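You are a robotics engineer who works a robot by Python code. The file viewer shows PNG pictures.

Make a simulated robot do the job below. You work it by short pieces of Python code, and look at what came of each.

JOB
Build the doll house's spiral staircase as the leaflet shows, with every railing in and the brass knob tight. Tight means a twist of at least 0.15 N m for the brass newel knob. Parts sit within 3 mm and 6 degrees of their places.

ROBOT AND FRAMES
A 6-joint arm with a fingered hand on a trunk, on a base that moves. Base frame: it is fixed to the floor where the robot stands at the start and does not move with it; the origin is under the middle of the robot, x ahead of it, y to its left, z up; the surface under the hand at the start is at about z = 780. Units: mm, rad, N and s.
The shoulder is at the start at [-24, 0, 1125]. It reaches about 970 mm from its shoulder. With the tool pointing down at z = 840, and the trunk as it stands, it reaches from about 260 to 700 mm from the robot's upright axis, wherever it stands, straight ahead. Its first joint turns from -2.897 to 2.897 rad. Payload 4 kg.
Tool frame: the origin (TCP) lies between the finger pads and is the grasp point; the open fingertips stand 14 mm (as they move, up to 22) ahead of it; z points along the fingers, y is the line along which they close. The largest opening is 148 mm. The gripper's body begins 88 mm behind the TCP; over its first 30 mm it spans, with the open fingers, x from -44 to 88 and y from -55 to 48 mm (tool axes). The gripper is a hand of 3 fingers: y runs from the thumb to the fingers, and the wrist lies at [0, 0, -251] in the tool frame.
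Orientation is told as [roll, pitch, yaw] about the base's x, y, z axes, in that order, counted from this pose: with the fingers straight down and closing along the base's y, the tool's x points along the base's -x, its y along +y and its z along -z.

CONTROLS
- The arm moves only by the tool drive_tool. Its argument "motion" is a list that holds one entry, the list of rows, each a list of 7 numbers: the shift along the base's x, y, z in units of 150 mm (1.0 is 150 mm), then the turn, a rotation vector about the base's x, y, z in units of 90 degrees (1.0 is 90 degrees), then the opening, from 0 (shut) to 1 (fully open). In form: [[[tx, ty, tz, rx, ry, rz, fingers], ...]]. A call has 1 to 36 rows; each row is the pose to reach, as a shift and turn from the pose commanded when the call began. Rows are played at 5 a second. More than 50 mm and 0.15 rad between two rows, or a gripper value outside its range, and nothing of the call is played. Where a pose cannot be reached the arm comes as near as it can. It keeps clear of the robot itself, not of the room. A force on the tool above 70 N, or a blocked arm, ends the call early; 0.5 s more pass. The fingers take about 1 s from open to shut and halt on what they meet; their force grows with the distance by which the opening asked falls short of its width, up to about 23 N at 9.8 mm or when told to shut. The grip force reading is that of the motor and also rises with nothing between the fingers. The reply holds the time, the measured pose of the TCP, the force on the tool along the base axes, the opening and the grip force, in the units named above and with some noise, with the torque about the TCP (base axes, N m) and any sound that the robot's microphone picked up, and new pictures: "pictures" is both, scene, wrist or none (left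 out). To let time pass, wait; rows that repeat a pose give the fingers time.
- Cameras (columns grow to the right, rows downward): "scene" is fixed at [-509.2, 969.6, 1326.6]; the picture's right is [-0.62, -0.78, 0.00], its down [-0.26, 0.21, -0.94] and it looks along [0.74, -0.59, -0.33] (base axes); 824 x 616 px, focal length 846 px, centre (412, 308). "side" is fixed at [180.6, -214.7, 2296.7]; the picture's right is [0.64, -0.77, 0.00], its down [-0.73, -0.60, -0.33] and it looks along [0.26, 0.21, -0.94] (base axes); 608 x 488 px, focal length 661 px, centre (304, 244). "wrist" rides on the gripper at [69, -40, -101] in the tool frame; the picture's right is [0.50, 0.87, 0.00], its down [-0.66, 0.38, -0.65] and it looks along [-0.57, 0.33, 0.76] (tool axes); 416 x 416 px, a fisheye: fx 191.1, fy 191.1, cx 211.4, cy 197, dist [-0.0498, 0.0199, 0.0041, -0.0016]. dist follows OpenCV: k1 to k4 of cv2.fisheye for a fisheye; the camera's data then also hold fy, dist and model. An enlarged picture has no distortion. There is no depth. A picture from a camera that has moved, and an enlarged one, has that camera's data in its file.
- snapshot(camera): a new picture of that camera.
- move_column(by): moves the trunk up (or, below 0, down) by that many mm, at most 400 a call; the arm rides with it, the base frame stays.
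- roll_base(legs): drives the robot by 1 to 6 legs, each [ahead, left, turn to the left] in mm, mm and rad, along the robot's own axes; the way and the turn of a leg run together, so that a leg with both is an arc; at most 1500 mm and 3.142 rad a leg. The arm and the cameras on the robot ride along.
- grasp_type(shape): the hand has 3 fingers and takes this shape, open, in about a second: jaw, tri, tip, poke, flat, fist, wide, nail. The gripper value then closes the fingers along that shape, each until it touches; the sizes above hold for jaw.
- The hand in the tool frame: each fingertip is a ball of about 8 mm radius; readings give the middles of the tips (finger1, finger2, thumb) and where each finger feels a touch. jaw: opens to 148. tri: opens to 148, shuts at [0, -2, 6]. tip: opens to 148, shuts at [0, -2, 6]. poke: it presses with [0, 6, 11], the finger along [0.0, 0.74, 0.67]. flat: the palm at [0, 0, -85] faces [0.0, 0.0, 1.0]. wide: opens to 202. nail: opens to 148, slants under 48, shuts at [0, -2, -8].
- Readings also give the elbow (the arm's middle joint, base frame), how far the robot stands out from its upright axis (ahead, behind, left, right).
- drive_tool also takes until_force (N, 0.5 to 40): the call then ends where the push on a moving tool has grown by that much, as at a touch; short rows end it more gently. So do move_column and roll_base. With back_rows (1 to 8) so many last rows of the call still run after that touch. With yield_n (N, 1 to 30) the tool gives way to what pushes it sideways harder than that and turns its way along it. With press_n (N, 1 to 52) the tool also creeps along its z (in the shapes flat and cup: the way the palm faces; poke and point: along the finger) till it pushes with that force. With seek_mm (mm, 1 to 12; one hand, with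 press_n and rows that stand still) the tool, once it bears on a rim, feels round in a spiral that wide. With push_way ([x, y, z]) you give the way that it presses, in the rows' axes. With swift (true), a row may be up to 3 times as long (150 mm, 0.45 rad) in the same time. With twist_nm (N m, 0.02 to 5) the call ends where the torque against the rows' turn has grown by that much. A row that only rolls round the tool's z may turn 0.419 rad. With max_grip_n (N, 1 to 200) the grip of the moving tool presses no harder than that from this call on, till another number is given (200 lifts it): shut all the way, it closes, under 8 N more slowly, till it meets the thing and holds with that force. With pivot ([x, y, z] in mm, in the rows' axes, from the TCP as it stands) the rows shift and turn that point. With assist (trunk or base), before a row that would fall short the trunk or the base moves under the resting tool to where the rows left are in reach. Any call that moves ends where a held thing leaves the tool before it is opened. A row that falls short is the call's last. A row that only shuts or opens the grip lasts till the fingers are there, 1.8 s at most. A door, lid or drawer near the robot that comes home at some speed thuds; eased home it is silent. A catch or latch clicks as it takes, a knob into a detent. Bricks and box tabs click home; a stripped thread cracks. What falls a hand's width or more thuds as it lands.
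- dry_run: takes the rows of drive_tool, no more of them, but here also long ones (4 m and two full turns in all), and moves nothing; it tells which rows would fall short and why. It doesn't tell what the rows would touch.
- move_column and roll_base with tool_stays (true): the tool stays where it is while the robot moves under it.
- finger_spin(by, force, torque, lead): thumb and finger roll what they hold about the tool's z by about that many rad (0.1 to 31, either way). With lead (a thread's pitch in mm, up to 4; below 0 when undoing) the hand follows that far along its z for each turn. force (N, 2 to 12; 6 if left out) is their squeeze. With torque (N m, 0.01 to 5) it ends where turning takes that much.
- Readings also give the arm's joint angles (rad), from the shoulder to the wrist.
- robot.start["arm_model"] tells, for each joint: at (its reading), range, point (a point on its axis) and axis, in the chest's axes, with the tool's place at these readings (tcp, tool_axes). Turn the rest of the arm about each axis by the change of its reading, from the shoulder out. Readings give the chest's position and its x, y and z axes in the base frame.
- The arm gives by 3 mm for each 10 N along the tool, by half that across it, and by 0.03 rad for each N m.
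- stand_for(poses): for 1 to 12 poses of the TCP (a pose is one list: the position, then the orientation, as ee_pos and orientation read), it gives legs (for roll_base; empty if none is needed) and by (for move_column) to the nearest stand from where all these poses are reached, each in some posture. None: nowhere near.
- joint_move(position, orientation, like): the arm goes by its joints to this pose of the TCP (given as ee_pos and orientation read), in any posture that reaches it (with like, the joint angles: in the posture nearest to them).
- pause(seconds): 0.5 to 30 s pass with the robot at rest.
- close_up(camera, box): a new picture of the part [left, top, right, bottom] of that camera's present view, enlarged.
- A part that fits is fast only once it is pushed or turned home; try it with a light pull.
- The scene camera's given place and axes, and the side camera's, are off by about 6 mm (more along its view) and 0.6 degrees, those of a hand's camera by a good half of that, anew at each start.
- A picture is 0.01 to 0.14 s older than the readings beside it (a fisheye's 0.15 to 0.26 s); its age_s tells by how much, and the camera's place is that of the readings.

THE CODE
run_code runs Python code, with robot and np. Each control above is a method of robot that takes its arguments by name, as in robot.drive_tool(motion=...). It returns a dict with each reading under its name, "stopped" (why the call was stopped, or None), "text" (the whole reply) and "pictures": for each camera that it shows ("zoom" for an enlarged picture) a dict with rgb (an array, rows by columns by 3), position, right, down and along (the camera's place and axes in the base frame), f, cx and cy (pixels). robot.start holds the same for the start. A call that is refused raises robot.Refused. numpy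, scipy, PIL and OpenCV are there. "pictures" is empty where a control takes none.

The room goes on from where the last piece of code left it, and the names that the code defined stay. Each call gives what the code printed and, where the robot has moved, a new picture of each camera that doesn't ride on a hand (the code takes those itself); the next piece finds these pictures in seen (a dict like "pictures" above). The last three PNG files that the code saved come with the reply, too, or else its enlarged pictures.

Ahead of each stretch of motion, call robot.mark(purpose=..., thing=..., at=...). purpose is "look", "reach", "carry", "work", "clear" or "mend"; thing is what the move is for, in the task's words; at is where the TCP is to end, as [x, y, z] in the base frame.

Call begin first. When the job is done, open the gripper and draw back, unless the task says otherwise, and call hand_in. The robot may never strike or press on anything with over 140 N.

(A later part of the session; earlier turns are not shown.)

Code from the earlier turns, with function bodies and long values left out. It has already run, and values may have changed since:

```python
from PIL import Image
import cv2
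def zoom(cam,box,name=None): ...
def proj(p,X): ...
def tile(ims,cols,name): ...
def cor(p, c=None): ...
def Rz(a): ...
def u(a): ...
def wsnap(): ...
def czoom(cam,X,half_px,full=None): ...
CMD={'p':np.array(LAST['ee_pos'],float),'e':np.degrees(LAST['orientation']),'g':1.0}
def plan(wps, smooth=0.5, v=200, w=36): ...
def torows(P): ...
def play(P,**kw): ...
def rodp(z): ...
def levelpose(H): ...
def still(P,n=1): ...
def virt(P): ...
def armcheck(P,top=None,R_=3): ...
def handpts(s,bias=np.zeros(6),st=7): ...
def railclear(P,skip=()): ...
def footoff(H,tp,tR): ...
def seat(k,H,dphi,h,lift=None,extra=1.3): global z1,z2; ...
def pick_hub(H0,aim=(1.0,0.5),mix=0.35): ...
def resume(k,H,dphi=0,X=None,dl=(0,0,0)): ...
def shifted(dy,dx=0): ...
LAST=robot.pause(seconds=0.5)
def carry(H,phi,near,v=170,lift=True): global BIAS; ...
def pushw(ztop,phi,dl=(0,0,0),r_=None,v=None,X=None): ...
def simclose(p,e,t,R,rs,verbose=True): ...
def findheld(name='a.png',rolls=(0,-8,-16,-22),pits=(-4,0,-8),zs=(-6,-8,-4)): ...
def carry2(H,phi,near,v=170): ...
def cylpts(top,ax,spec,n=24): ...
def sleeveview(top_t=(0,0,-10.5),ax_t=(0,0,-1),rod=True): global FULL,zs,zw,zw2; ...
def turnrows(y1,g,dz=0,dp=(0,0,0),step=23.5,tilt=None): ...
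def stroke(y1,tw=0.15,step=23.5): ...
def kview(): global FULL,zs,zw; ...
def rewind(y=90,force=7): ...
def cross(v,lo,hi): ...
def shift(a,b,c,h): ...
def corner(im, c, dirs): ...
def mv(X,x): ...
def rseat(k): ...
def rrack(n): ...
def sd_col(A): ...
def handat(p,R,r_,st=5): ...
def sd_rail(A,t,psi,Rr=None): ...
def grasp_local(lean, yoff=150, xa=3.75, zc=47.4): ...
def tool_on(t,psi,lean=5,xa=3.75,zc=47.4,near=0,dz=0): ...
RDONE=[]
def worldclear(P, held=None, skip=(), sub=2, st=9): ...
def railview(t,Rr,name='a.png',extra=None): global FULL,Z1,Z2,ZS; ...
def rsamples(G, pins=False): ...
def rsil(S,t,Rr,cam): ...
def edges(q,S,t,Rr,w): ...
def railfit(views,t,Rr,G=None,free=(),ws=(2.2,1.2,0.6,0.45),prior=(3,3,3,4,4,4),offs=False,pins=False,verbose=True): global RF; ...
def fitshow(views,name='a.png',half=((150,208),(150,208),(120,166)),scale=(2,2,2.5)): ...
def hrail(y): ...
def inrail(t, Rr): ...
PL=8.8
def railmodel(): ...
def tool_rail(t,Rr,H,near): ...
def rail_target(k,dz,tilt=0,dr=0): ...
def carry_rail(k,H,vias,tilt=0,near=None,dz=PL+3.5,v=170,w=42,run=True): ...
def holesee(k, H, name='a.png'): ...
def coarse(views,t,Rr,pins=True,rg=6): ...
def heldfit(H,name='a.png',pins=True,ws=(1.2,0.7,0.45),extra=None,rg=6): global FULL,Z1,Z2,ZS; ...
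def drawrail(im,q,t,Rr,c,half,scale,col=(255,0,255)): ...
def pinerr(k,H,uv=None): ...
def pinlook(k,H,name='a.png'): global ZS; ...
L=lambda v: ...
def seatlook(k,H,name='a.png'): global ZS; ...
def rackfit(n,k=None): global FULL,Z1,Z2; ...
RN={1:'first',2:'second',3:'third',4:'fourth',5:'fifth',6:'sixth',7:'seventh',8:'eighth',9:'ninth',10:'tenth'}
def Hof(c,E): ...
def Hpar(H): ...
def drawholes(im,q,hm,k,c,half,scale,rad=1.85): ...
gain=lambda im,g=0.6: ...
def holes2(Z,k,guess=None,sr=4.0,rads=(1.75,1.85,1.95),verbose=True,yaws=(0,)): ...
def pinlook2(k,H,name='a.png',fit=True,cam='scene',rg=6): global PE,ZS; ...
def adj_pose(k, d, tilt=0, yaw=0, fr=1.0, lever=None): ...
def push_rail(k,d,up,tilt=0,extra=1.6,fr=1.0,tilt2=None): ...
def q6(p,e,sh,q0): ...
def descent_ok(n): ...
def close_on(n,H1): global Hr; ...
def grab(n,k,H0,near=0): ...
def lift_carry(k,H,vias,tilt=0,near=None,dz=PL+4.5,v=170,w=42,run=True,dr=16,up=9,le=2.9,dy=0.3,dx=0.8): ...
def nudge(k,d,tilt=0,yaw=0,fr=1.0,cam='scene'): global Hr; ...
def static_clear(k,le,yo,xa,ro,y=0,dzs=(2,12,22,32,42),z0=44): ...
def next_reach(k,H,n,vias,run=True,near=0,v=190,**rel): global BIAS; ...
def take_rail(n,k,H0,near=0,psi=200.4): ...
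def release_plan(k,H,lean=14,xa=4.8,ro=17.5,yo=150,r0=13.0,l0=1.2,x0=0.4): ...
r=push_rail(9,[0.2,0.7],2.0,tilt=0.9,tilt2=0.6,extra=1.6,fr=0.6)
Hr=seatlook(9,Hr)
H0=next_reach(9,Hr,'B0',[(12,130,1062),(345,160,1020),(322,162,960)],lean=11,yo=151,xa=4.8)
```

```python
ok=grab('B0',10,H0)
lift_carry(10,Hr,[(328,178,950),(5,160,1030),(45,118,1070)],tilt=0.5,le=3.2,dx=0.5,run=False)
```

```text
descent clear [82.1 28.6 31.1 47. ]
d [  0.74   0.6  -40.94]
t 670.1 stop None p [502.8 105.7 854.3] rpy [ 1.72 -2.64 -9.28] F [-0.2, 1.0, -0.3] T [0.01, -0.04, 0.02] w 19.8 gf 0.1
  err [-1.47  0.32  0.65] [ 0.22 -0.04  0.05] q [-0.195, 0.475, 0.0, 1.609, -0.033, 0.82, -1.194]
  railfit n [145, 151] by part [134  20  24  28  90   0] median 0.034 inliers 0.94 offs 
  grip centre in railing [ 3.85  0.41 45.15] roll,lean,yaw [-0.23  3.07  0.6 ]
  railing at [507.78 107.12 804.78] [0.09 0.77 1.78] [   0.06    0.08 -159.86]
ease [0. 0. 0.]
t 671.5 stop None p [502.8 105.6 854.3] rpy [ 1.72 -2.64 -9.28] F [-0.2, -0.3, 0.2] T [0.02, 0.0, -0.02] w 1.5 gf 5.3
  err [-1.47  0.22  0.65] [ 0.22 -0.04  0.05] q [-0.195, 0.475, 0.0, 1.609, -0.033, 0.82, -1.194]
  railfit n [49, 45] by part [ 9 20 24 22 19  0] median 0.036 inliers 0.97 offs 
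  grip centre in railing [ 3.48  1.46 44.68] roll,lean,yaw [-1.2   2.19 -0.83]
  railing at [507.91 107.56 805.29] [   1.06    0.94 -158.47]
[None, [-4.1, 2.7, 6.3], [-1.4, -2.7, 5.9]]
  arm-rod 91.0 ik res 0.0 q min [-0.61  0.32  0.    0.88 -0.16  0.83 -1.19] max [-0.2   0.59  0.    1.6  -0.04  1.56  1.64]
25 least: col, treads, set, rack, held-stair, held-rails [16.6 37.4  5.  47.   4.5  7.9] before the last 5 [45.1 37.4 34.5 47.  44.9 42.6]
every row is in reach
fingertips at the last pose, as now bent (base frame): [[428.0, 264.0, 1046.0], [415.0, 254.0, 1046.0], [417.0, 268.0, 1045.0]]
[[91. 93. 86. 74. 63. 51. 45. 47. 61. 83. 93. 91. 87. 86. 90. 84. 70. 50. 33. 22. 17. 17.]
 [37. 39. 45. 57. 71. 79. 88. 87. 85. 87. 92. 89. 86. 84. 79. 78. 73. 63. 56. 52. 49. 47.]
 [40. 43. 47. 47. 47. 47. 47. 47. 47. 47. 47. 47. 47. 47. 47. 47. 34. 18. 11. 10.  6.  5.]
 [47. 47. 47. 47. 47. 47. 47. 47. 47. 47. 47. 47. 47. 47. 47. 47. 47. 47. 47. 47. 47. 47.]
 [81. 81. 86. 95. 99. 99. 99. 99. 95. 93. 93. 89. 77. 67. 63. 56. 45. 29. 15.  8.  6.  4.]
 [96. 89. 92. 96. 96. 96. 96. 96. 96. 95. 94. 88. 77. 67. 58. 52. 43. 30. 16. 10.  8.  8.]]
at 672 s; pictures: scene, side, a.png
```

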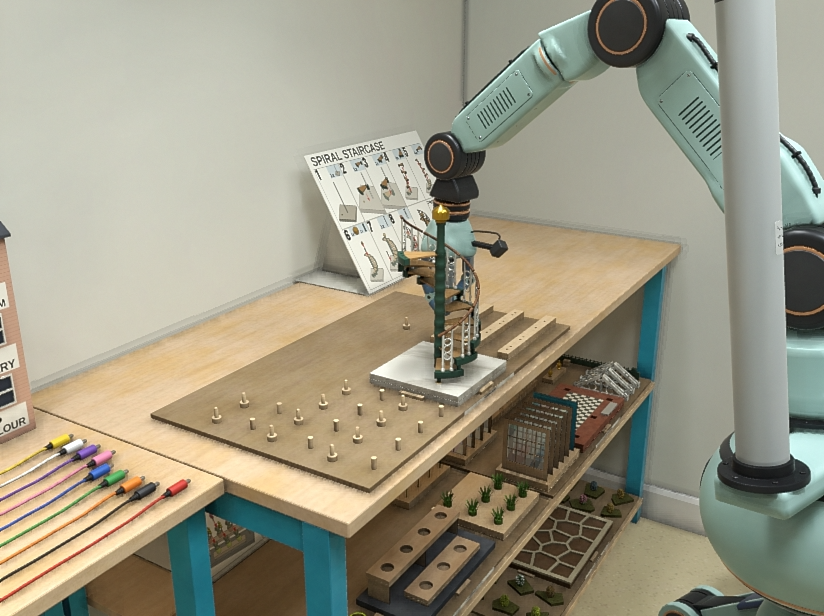

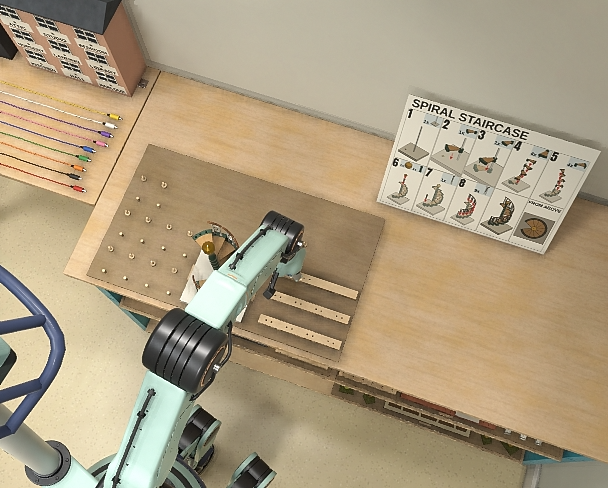

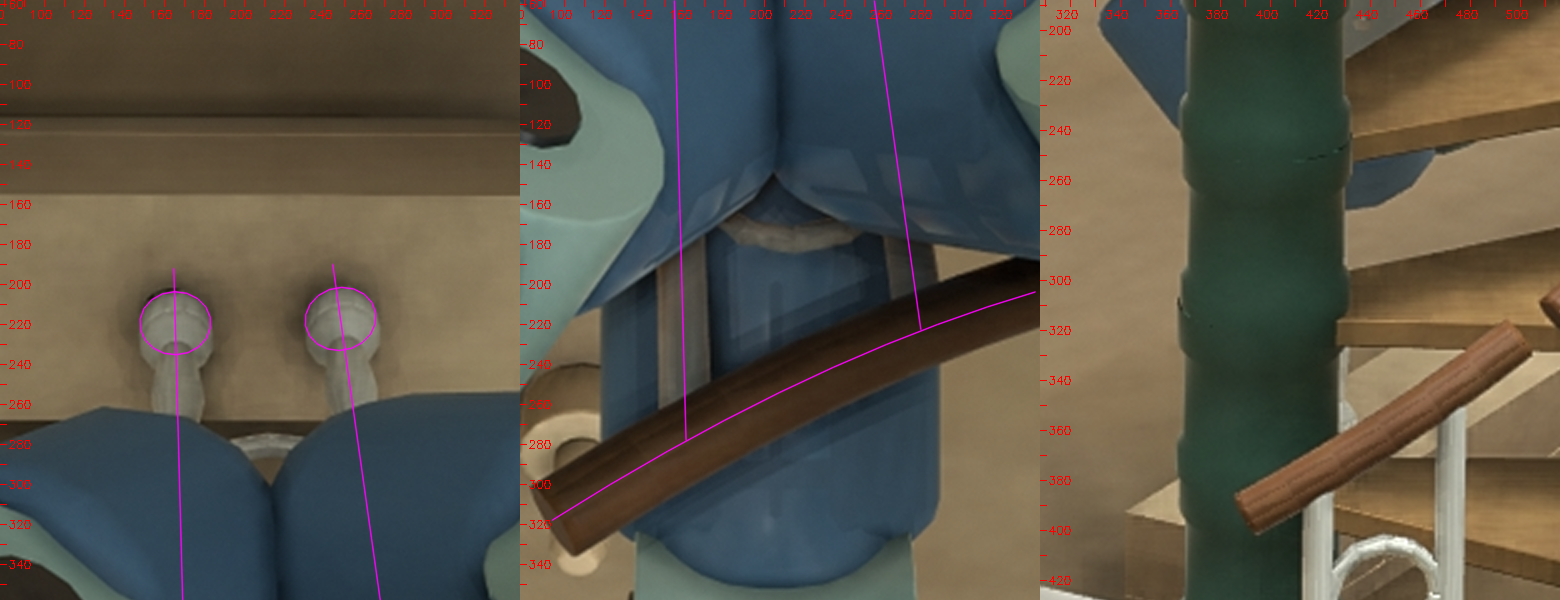

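```python
c_,E_=Hpar(Hr)
He=lift_carry(10,Hof(c_,[E_[0],E_[1],2.5]),[(328,178,950),(5,160,1030),(45,118,1070)],tilt=0.5,le=3.0,dx=0.7,dy=0.3,dz=PL+3.5)
if He is not None: Hr=pinlook2(10,He,cam='scene');print(LAST['touch'])
```

```text
arm-rod 91.0 ik res 0.0 q min [-0.61  0.32  0.    0.88 -0.15  0.83 -1.19] max [-0.2   0.59  0.    1.6  -0.04  1.56  1.61]
25 least: col, treads, set, rack, held-stair, held-rails [16.3 37.4  4.6 47.   3.5  7.9] before the last 5 [45.3 37.4 34.3 47.  44.6 42.4]
every row is in reach
fingertips at the last pose, as now bent (base frame): [[428.0, 264.0, 1045.0], [416.0, 254.0, 1045.0], [417.0, 269.0, 1044.0]]
t 677.2 stop None p [ 420.5  263.2 1051.3] rpy [   2.46   -2.81 -146.28] F [-0.2, 0.8, 0.1] T [-0.02, 0.01, 0.0] w 0.6 gf 4.5
  err [-0.49  0.16  2.19] [ 0.12 -0.12  0.19] q [-0.599, 0.316, 0.0, 1.323, -0.152, 1.398, 1.606]
  railfit n [47, 39] by part [ 7 20 14 20 20  5] median 0.056 inliers 0.76 offs 
  grip centre in railing [ 3.77  1.51 45.34] roll,lean,yaw [ 1.12  3.07 -0.52]
  railing at [ 420.47  257.31 1000.07] [-1.94  0.67 64.4 ]
  holes [(47.1, 1.75, 0), (47.5, 1.85, 0), (45.1, 1.95, 0)] seen points [35 38] off (out,along) [-0.5 -0.6]
  TIP-HOLE (out,along,up) [-0.34 -0.    3.41] with depth bias [-1.28 -0.13  1.76] railing roll,tilt,yaw [-1.94  0.67  2.33] ray [-0.49 -0.07 -0.87]
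[None, [-3.5, 3.0, 5.9], [-0.3, -3.7, 5.8]]
at 677 s; pictures: scene, side, a.png
```

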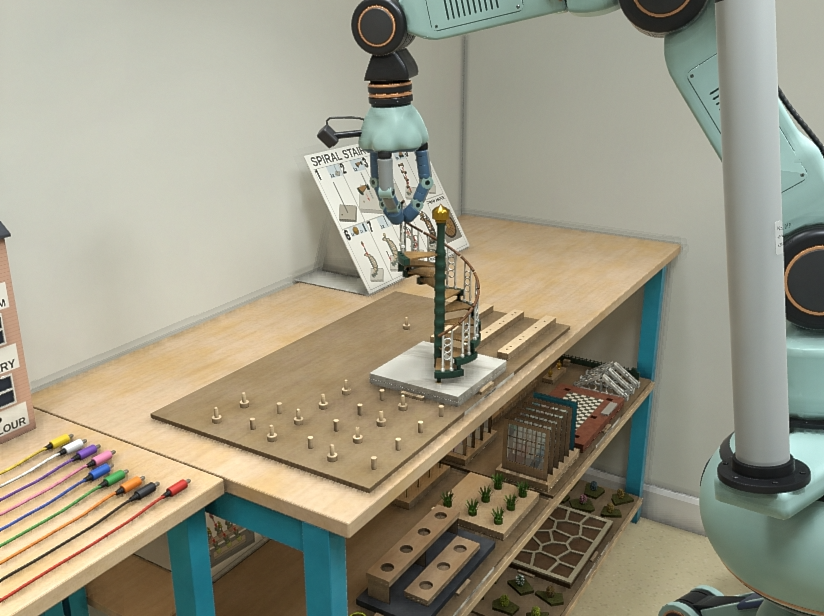

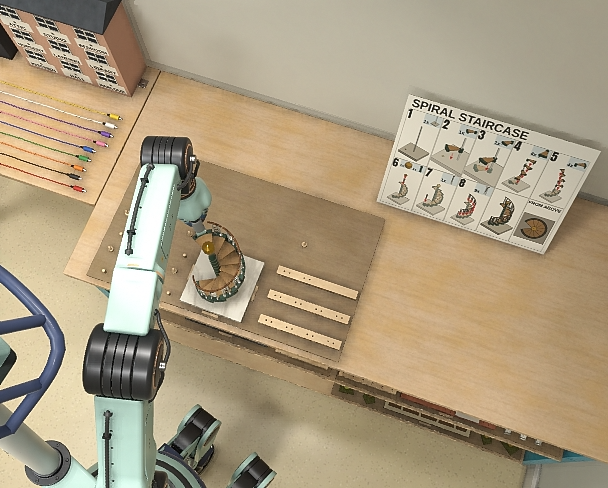

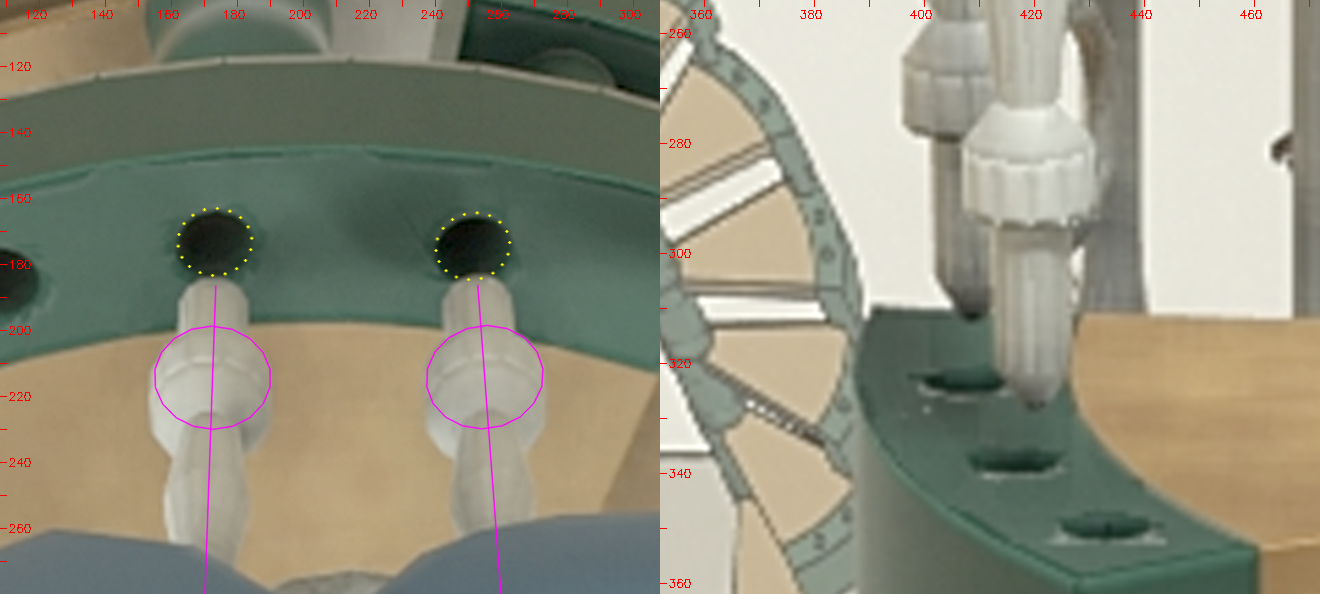

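```python
nudge(10,[0.6,0.1,-1.0],tilt=0.3,fr=0.85,cam='scene')
```

```text
[16.1 45.4  3.  47.   1.5  6.4] [ 1.74 -0.47 -0.9 ] [-1.58 -0.57 -1.91]
t 678.5 stop None p [ 423.   262.9 1048.7] rpy [   0.92   -3.44 -148.22] F [-0.5, 0.1, 0.4] T [0.04, 0.01, 0.01] w 0.6 gf 5.3
  err [0.28 0.33 0.49] [ 0.15 -0.18  0.15] q [-0.579, 0.328, 0.0, 1.302, -0.119, 1.414, 1.611]
  railfit n [47, 40] by part [ 6 20 14 23 19  5] median 0.047 inliers 0.74 offs 
  grip centre in railing [ 3.53  1.5  45.07] roll,lean,yaw [ 1.21  2.8  -0.69]
  railing at [422.27 257.84 998.71] [-0.19  0.55 62.66]
  holes [(38.1, 1.75, 0), (38.5, 1.85, 0), (36.4, 1.95, 0)] seen points [30 30] off (out,along) [ 0.2 -0.9]
  TIP-HOLE (out,along,up) [ 0.28 -0.77  2.04] with depth bias [-0.65 -0.81  0.39] railing roll,tilt,yaw [-0.19  0.55  0.59] ray [-0.49 -0.02 -0.87]
at 679 s; pictures: scene, side, a.png
```

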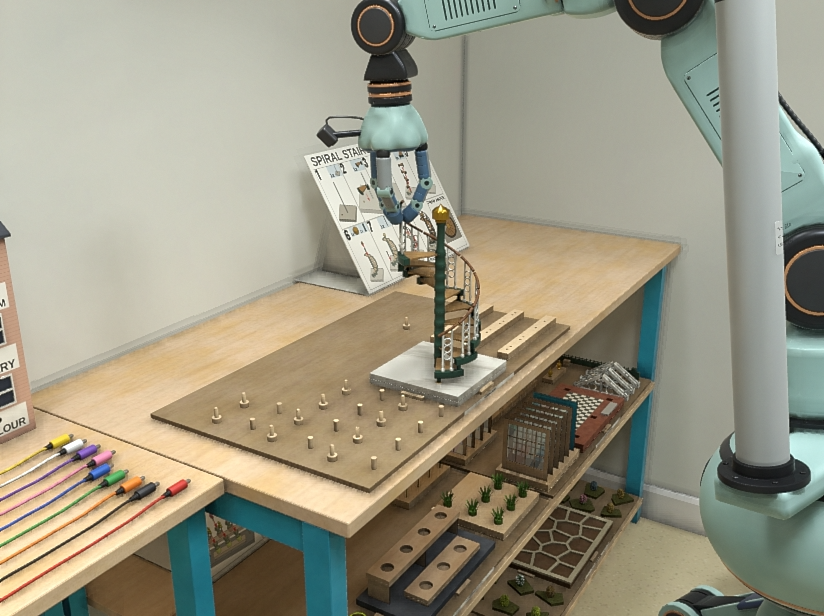

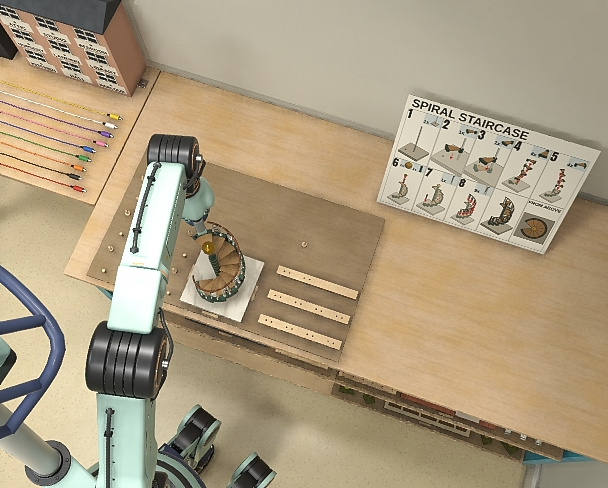

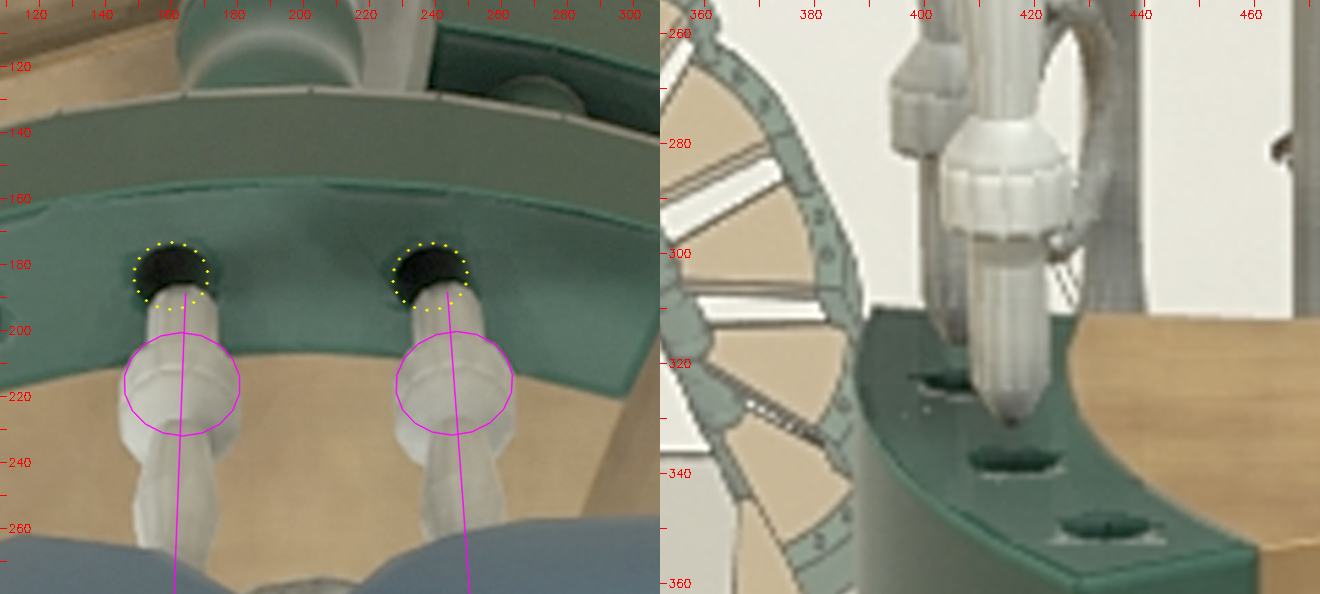

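```python
r=push_rail(10,[0.05,0.6],1.3,tilt=0.4,tilt2=0.2,extra=1.7,fr=0.6)
if r['stopped']: robot.pause(seconds=0.5)
Hr=seatlook(10,Hr)
```

```text
[11.2 33.7  2.2 47.  -5.7  0.6]
t 680.5 stop None p [ 422.2  262.1 1037.9] rpy [   0.74   -2.98 -148.68] F [-0.3, -0.8, 1.5] T [-0.04, 0.0, -0.01] w 0.8 gf 5.2
  err [-0.05 -0.55  1.48] [0.19 0.15 0.04] q [-0.576, 0.326, 0.0, 1.339, -0.115, 1.372, 1.62]
  railfit n [49, 36] by part [ 5 20 24 22 14  0] median 0.058 inliers 0.94 offs 
  grip centre in railing [ 3.52  1.5  44.85] roll,lean,yaw [ 0.9   2.29 -0.74]
  railing at [421.17 257.27 988.61] [ 0.01  0.58 62.15]
  from seat [-0.46 -0.93  0.74] [0.01 0.58 0.08] touch [False, True, True]
at 681 s; pictures: scene, side, a.png
```

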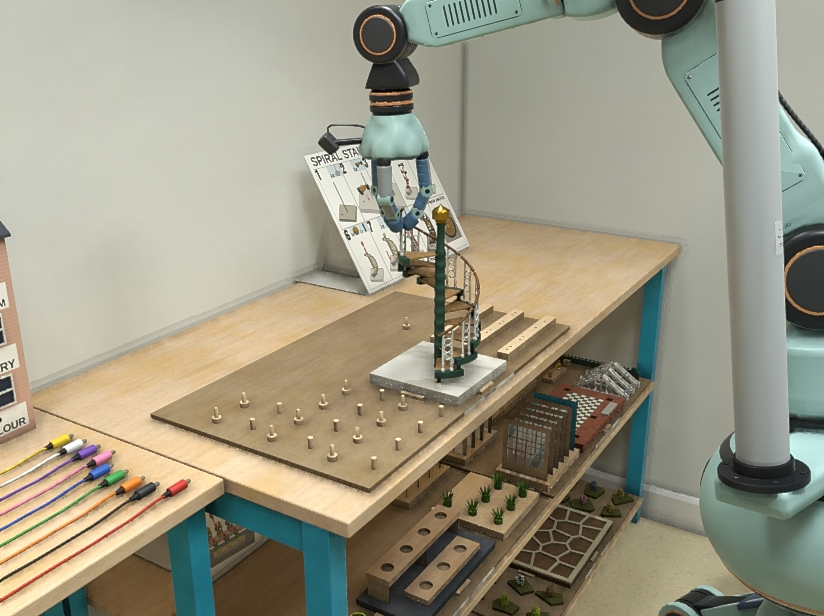

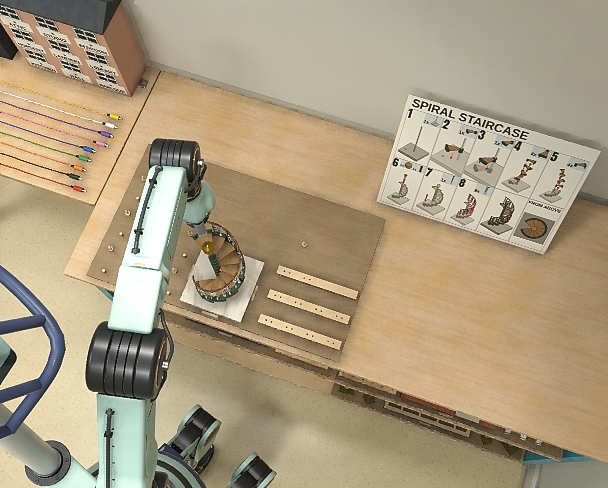

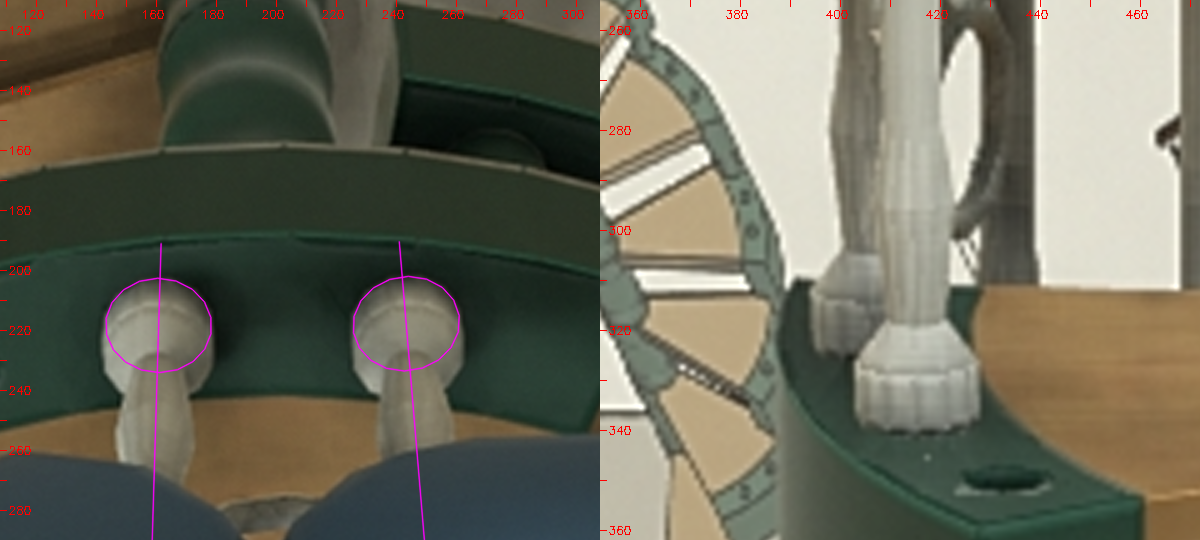

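```python
P1,off=release_plan(10,Hr,lean=8,yo=151,xa=4.8);BIAS=np.r_[-off,0,0,0];RDONE.append(10);c1=worldclear(P1);BIAS=np.zeros(6);c=virt(P1)
e=CMD['e'].copy();ef=np.array([0,0,-105.])
P2=plan([(CMD['p']+26*u(rseat(10)[1])+[0,0,14],e,None),(rodp(1118)+120*u(85),e+(ef-e)*0.5,0.4),(rodp(1130)+175*u(108),ef,1.0)],0.45,v=170,w=40);c2=worldclear(P2);CMD.update(c)
P=np.r_[P1,P2];o,Q=armcheck(P);print(c1.T[:3].round(1),c2.T[:3].round(0),P[-1]);print(robot.dry_run(motion=[torows(P)])['text'][:200])
if c1[2:,:3].min()>1.5 and c2.min()>10 and o[:,1].max()<1 and o[:,0].min()>20:
    robot.mark(purpose='clear',thing=RN[10]+' railing',at=P[-1,:3].tolist());play(still(P,2))
```

```text
arm-rod 187.0 ik res 0.0 q min [-0.87  0.32  0.    0.99 -0.18  1.4   1.13] max [-0.58  0.44  0.    1.31 -0.12  1.67  1.63]
[[ 9.6  9.2  9.2 10.9 13.7 20.1 26. ]
 [34.6 35.1 37.4 43.4 52.4 63.4 73. ]
 [-0.4  2.2  4.3  3.2  3.8  5.8 11.2]] [[31. 42. 55. 66. 74. 81. 85. 89. 93. 95.]
 [78. 86. 95. 99. 99. 99. 99. 99. 99. 99.]
 [15. 17. 26. 35. 45. 47. 47. 47. 47. 47.]] [ 339.86  374.34 1130.      0.      0.   -105.      1.  ]
every row is in reach
fingertips at the last pose, as now bent (base frame): [[344.0, 380.0, 1126.0], [342.0, 364.0, 1125.0], [333.0, 376.0, 1125.0]]
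t 684.6 stop None p [ 340.4  373.6 1131.8] rpy [   0.17    0.   -105.14] F [-0.1, 0.0, 0.2] T [-0.01, -0.02, 0.03] w 147.0 gf 0.1
  err [ 0.54 -0.74  1.8 ] [ 0.17  0.   -0.14] q [-0.873, 0.314, 0.0, 1.136, -0.145, 1.567, 1.129]
at 685 s; pictures: scene, side
```

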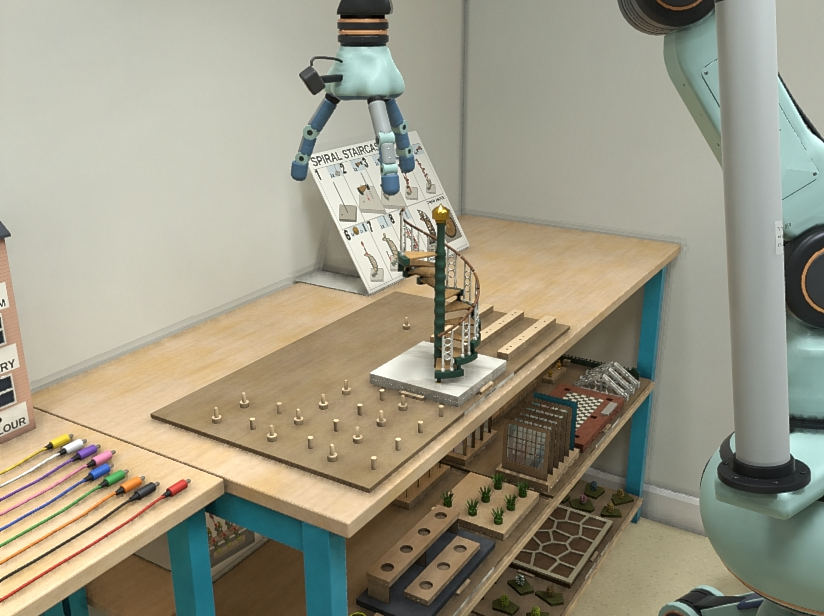

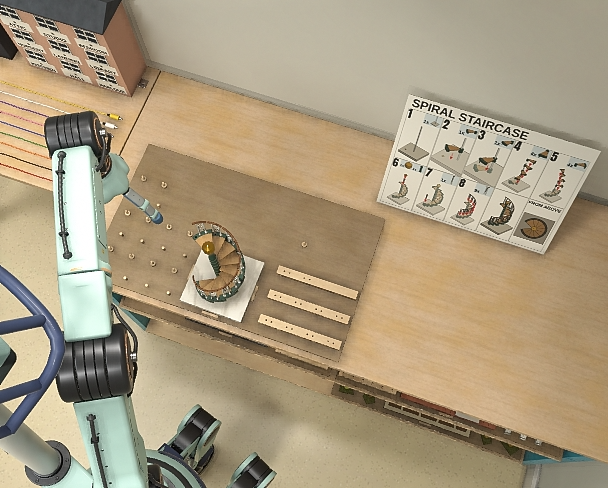

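```python
def ov(z,ks,scale):
    im=cv2.resize(z['rgb'],None,fx=scale,fy=scale,interpolation=cv2.INTER_CUBIC);q=cor(z)
    for k in ks:
        t,psi=rseat(k)
        for L_ in [hrail(np.linspace(-13.4,13.4,10))]+[np.array([[0,6.475*sg,0],[0,6.475*sg,6]]) for sg in(-1,1)]:
            uv=proj(q,t+np.array(L_,float)@Rz(psi).T)*scale-.5;cv2.polylines(im,[(uv*16).astype(np.int32)],False,(255,0,255),1,cv2.LINE_AA,4)
    return im
za=czoom('scene',rodp(1000),69);zb=czoom('scene',rodp(870),69);zs=czoom('side',rodp(940),50.6)
_,FULL=wsnap();zw=czoom('wrist',rodp(950),62,FULL)
A=np.concatenate([ov(za,range(1,11),1.3)[:,200:880],ov(zb,range(1,11),1.3)[:,200:880]],1);Image.fromarray(A).save('a.png')
tile([ov(zs,range(1,11),1.7),cv2.resize(zw['rgb'],(830,830),interpolation=cv2.INTER_CUBIC)],2,'b.png')
zl=zoom('side',[375,90,605,262]);Image.fromarray(cv2.resize(zl['rgb'],None,fx=1.8,fy=1.8,interpolation=cv2.INTER_CUBIC)).save('c.png')
```

```text
at 685 s; pictures: a.png, c.png
```

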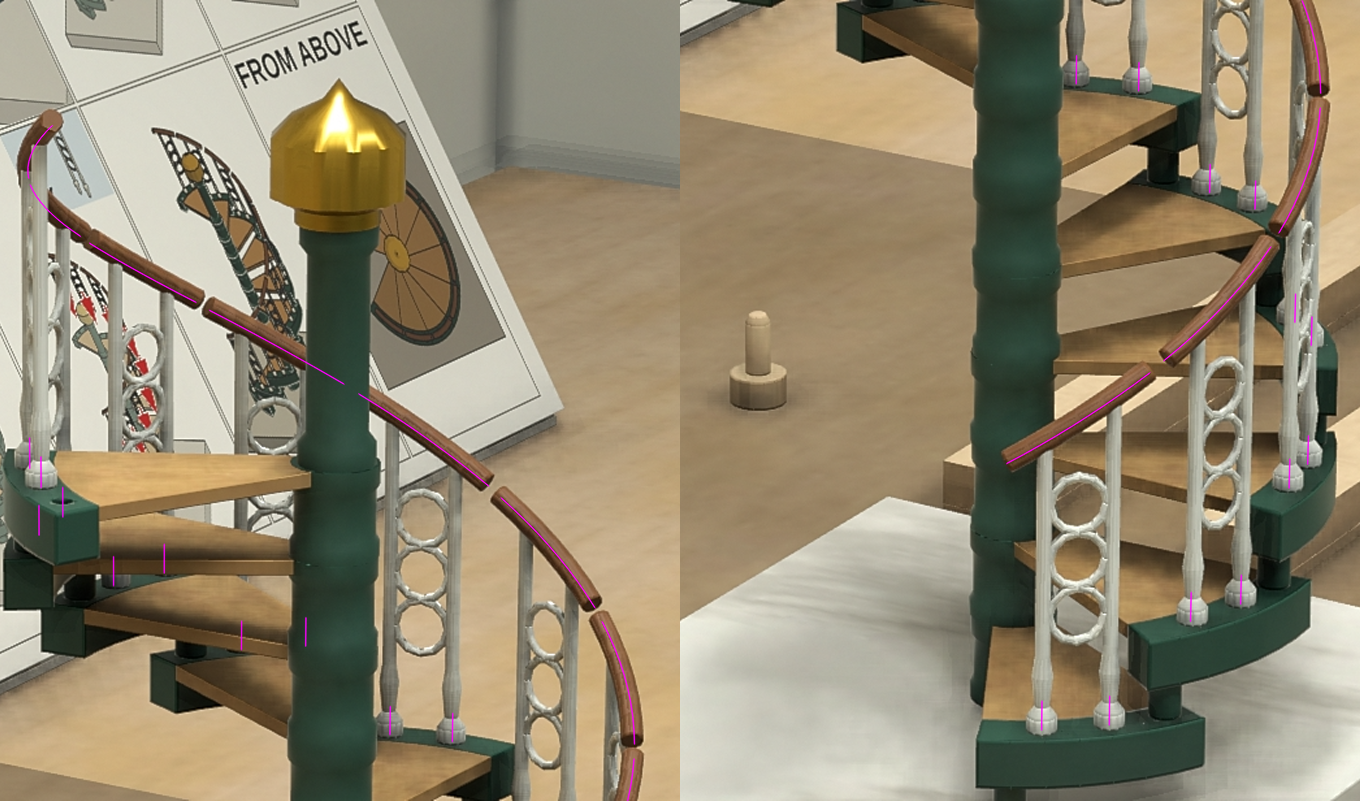

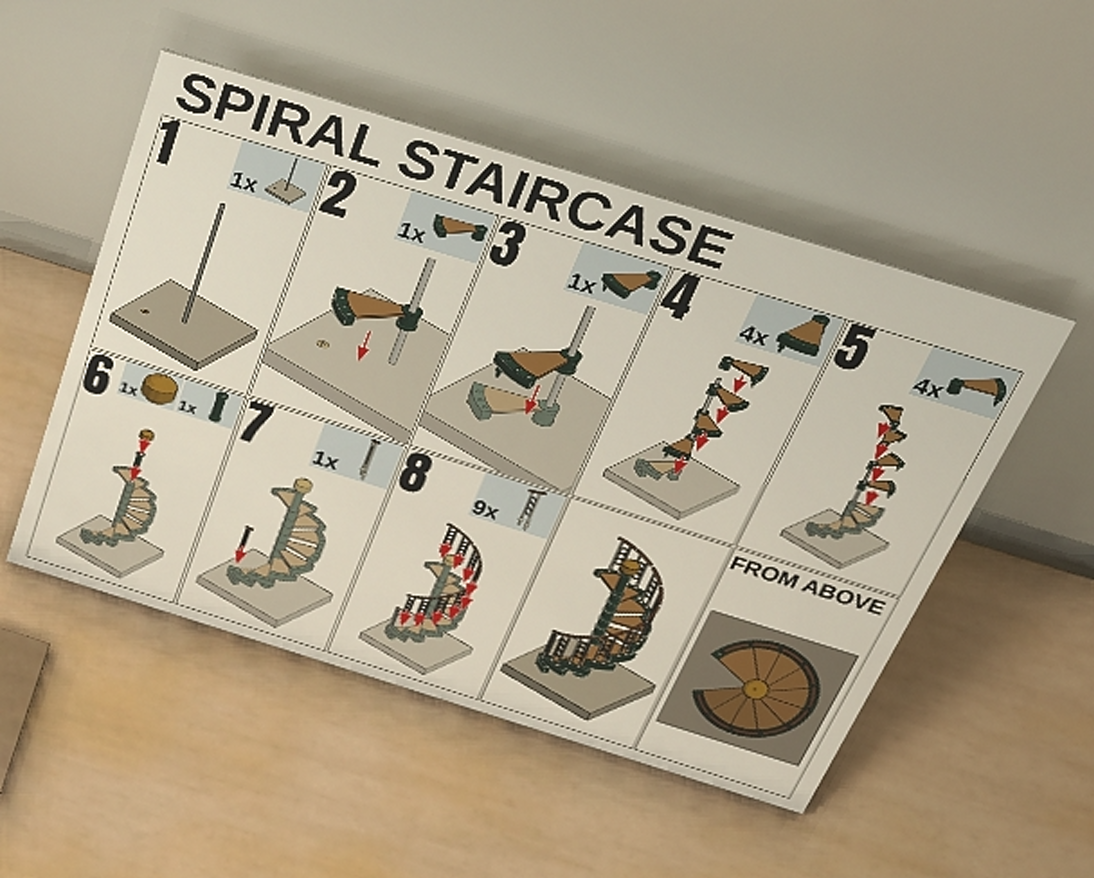

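```python
Image.fromarray(ov(zs,range(1,11),1.8)[60:840,200:900]).save('a.png');Image.fromarray(cv2.resize(zw['rgb'],(900,900),interpolation=cv2.INTER_CUBIC)).save('b.png')
s0=robot.start['pictures']['scene']['rgb'];s1=robot.snapshot(camera='scene')['pictures']['scene']['rgb'];Image.fromarray(np.concatenate([s0,s1],1)).save('c.png')
```

```text
at 685 s; pictures: a.png, b.png, c.png
```

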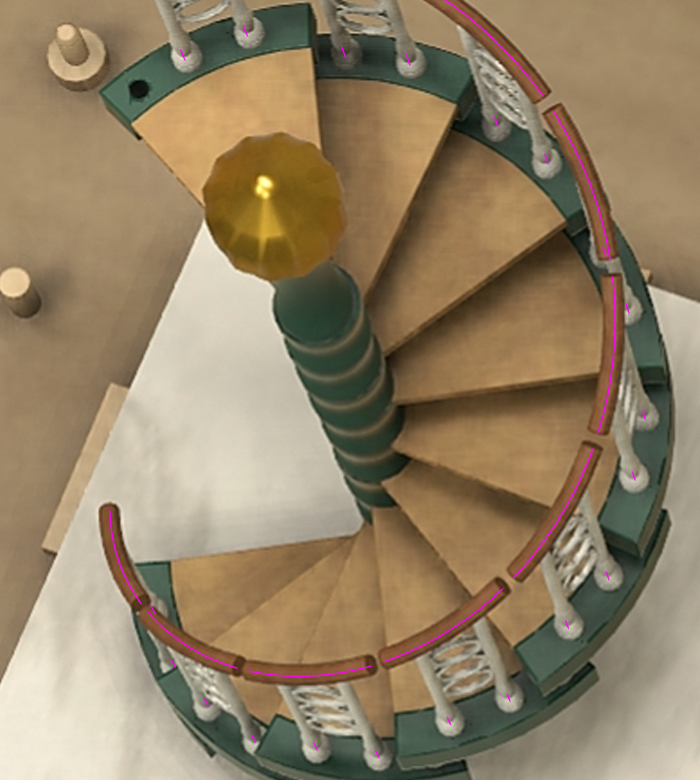

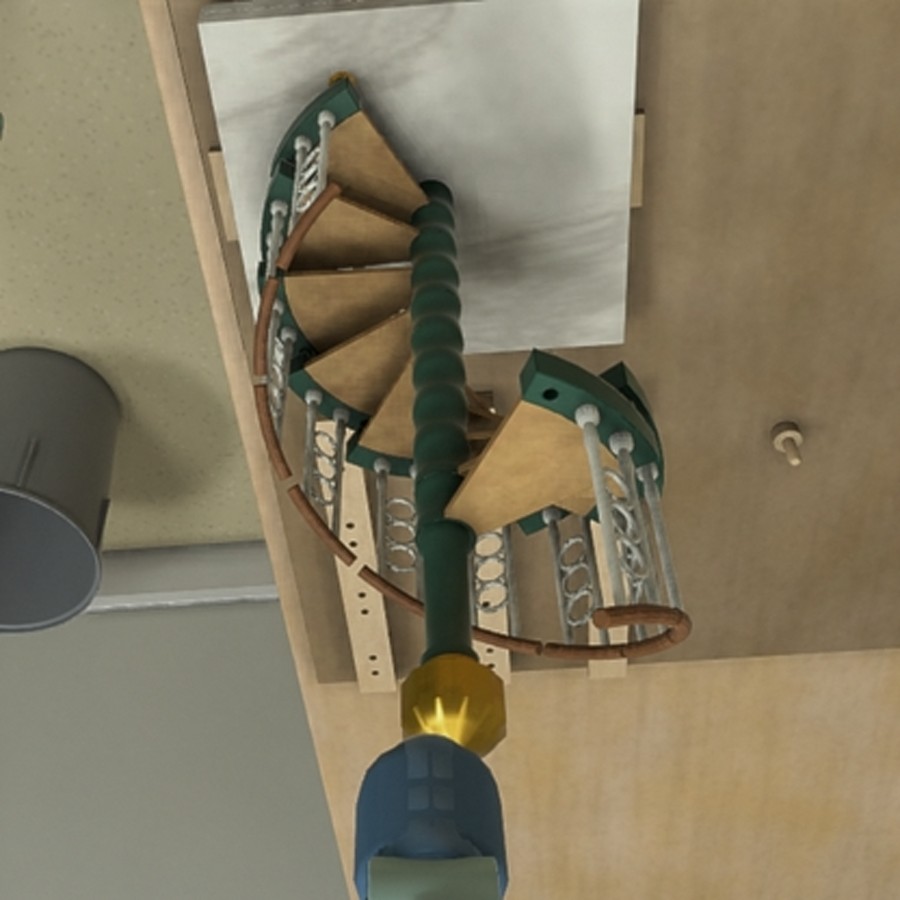

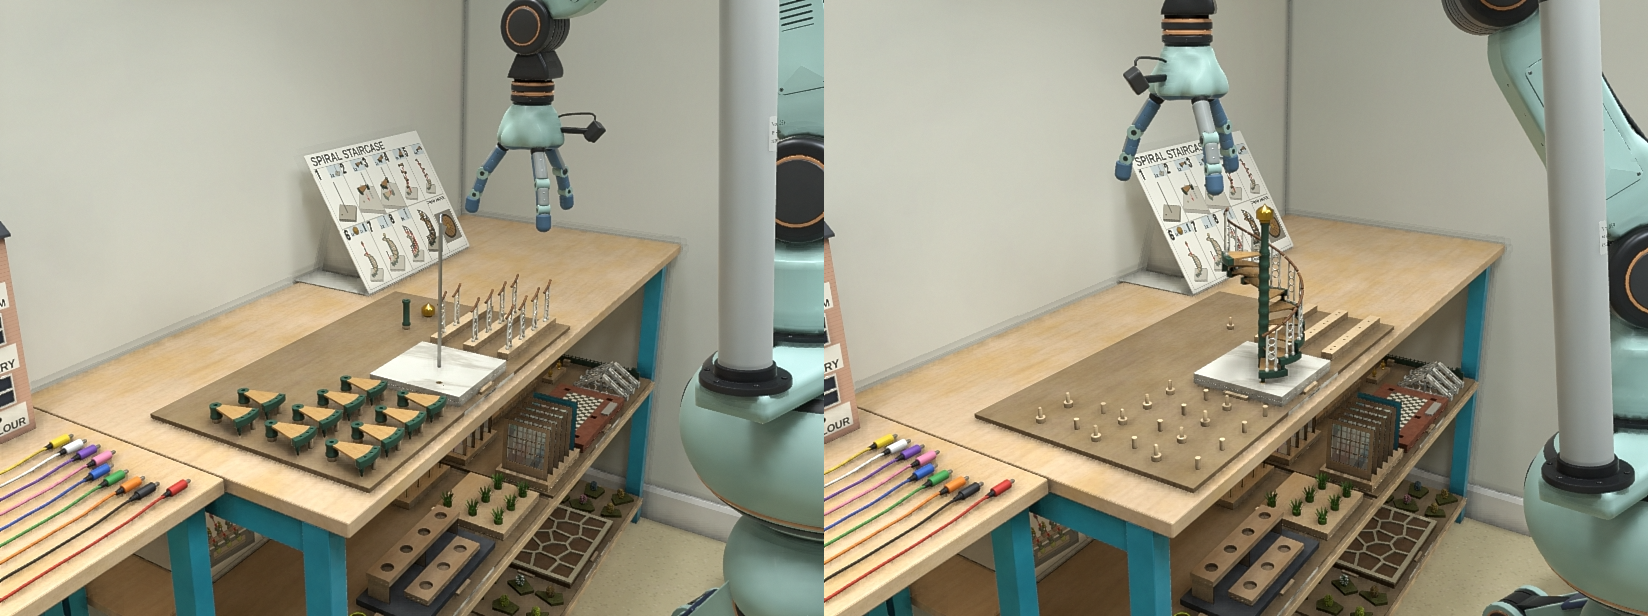

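Request:
hand_in()

```text
Handed in.
```

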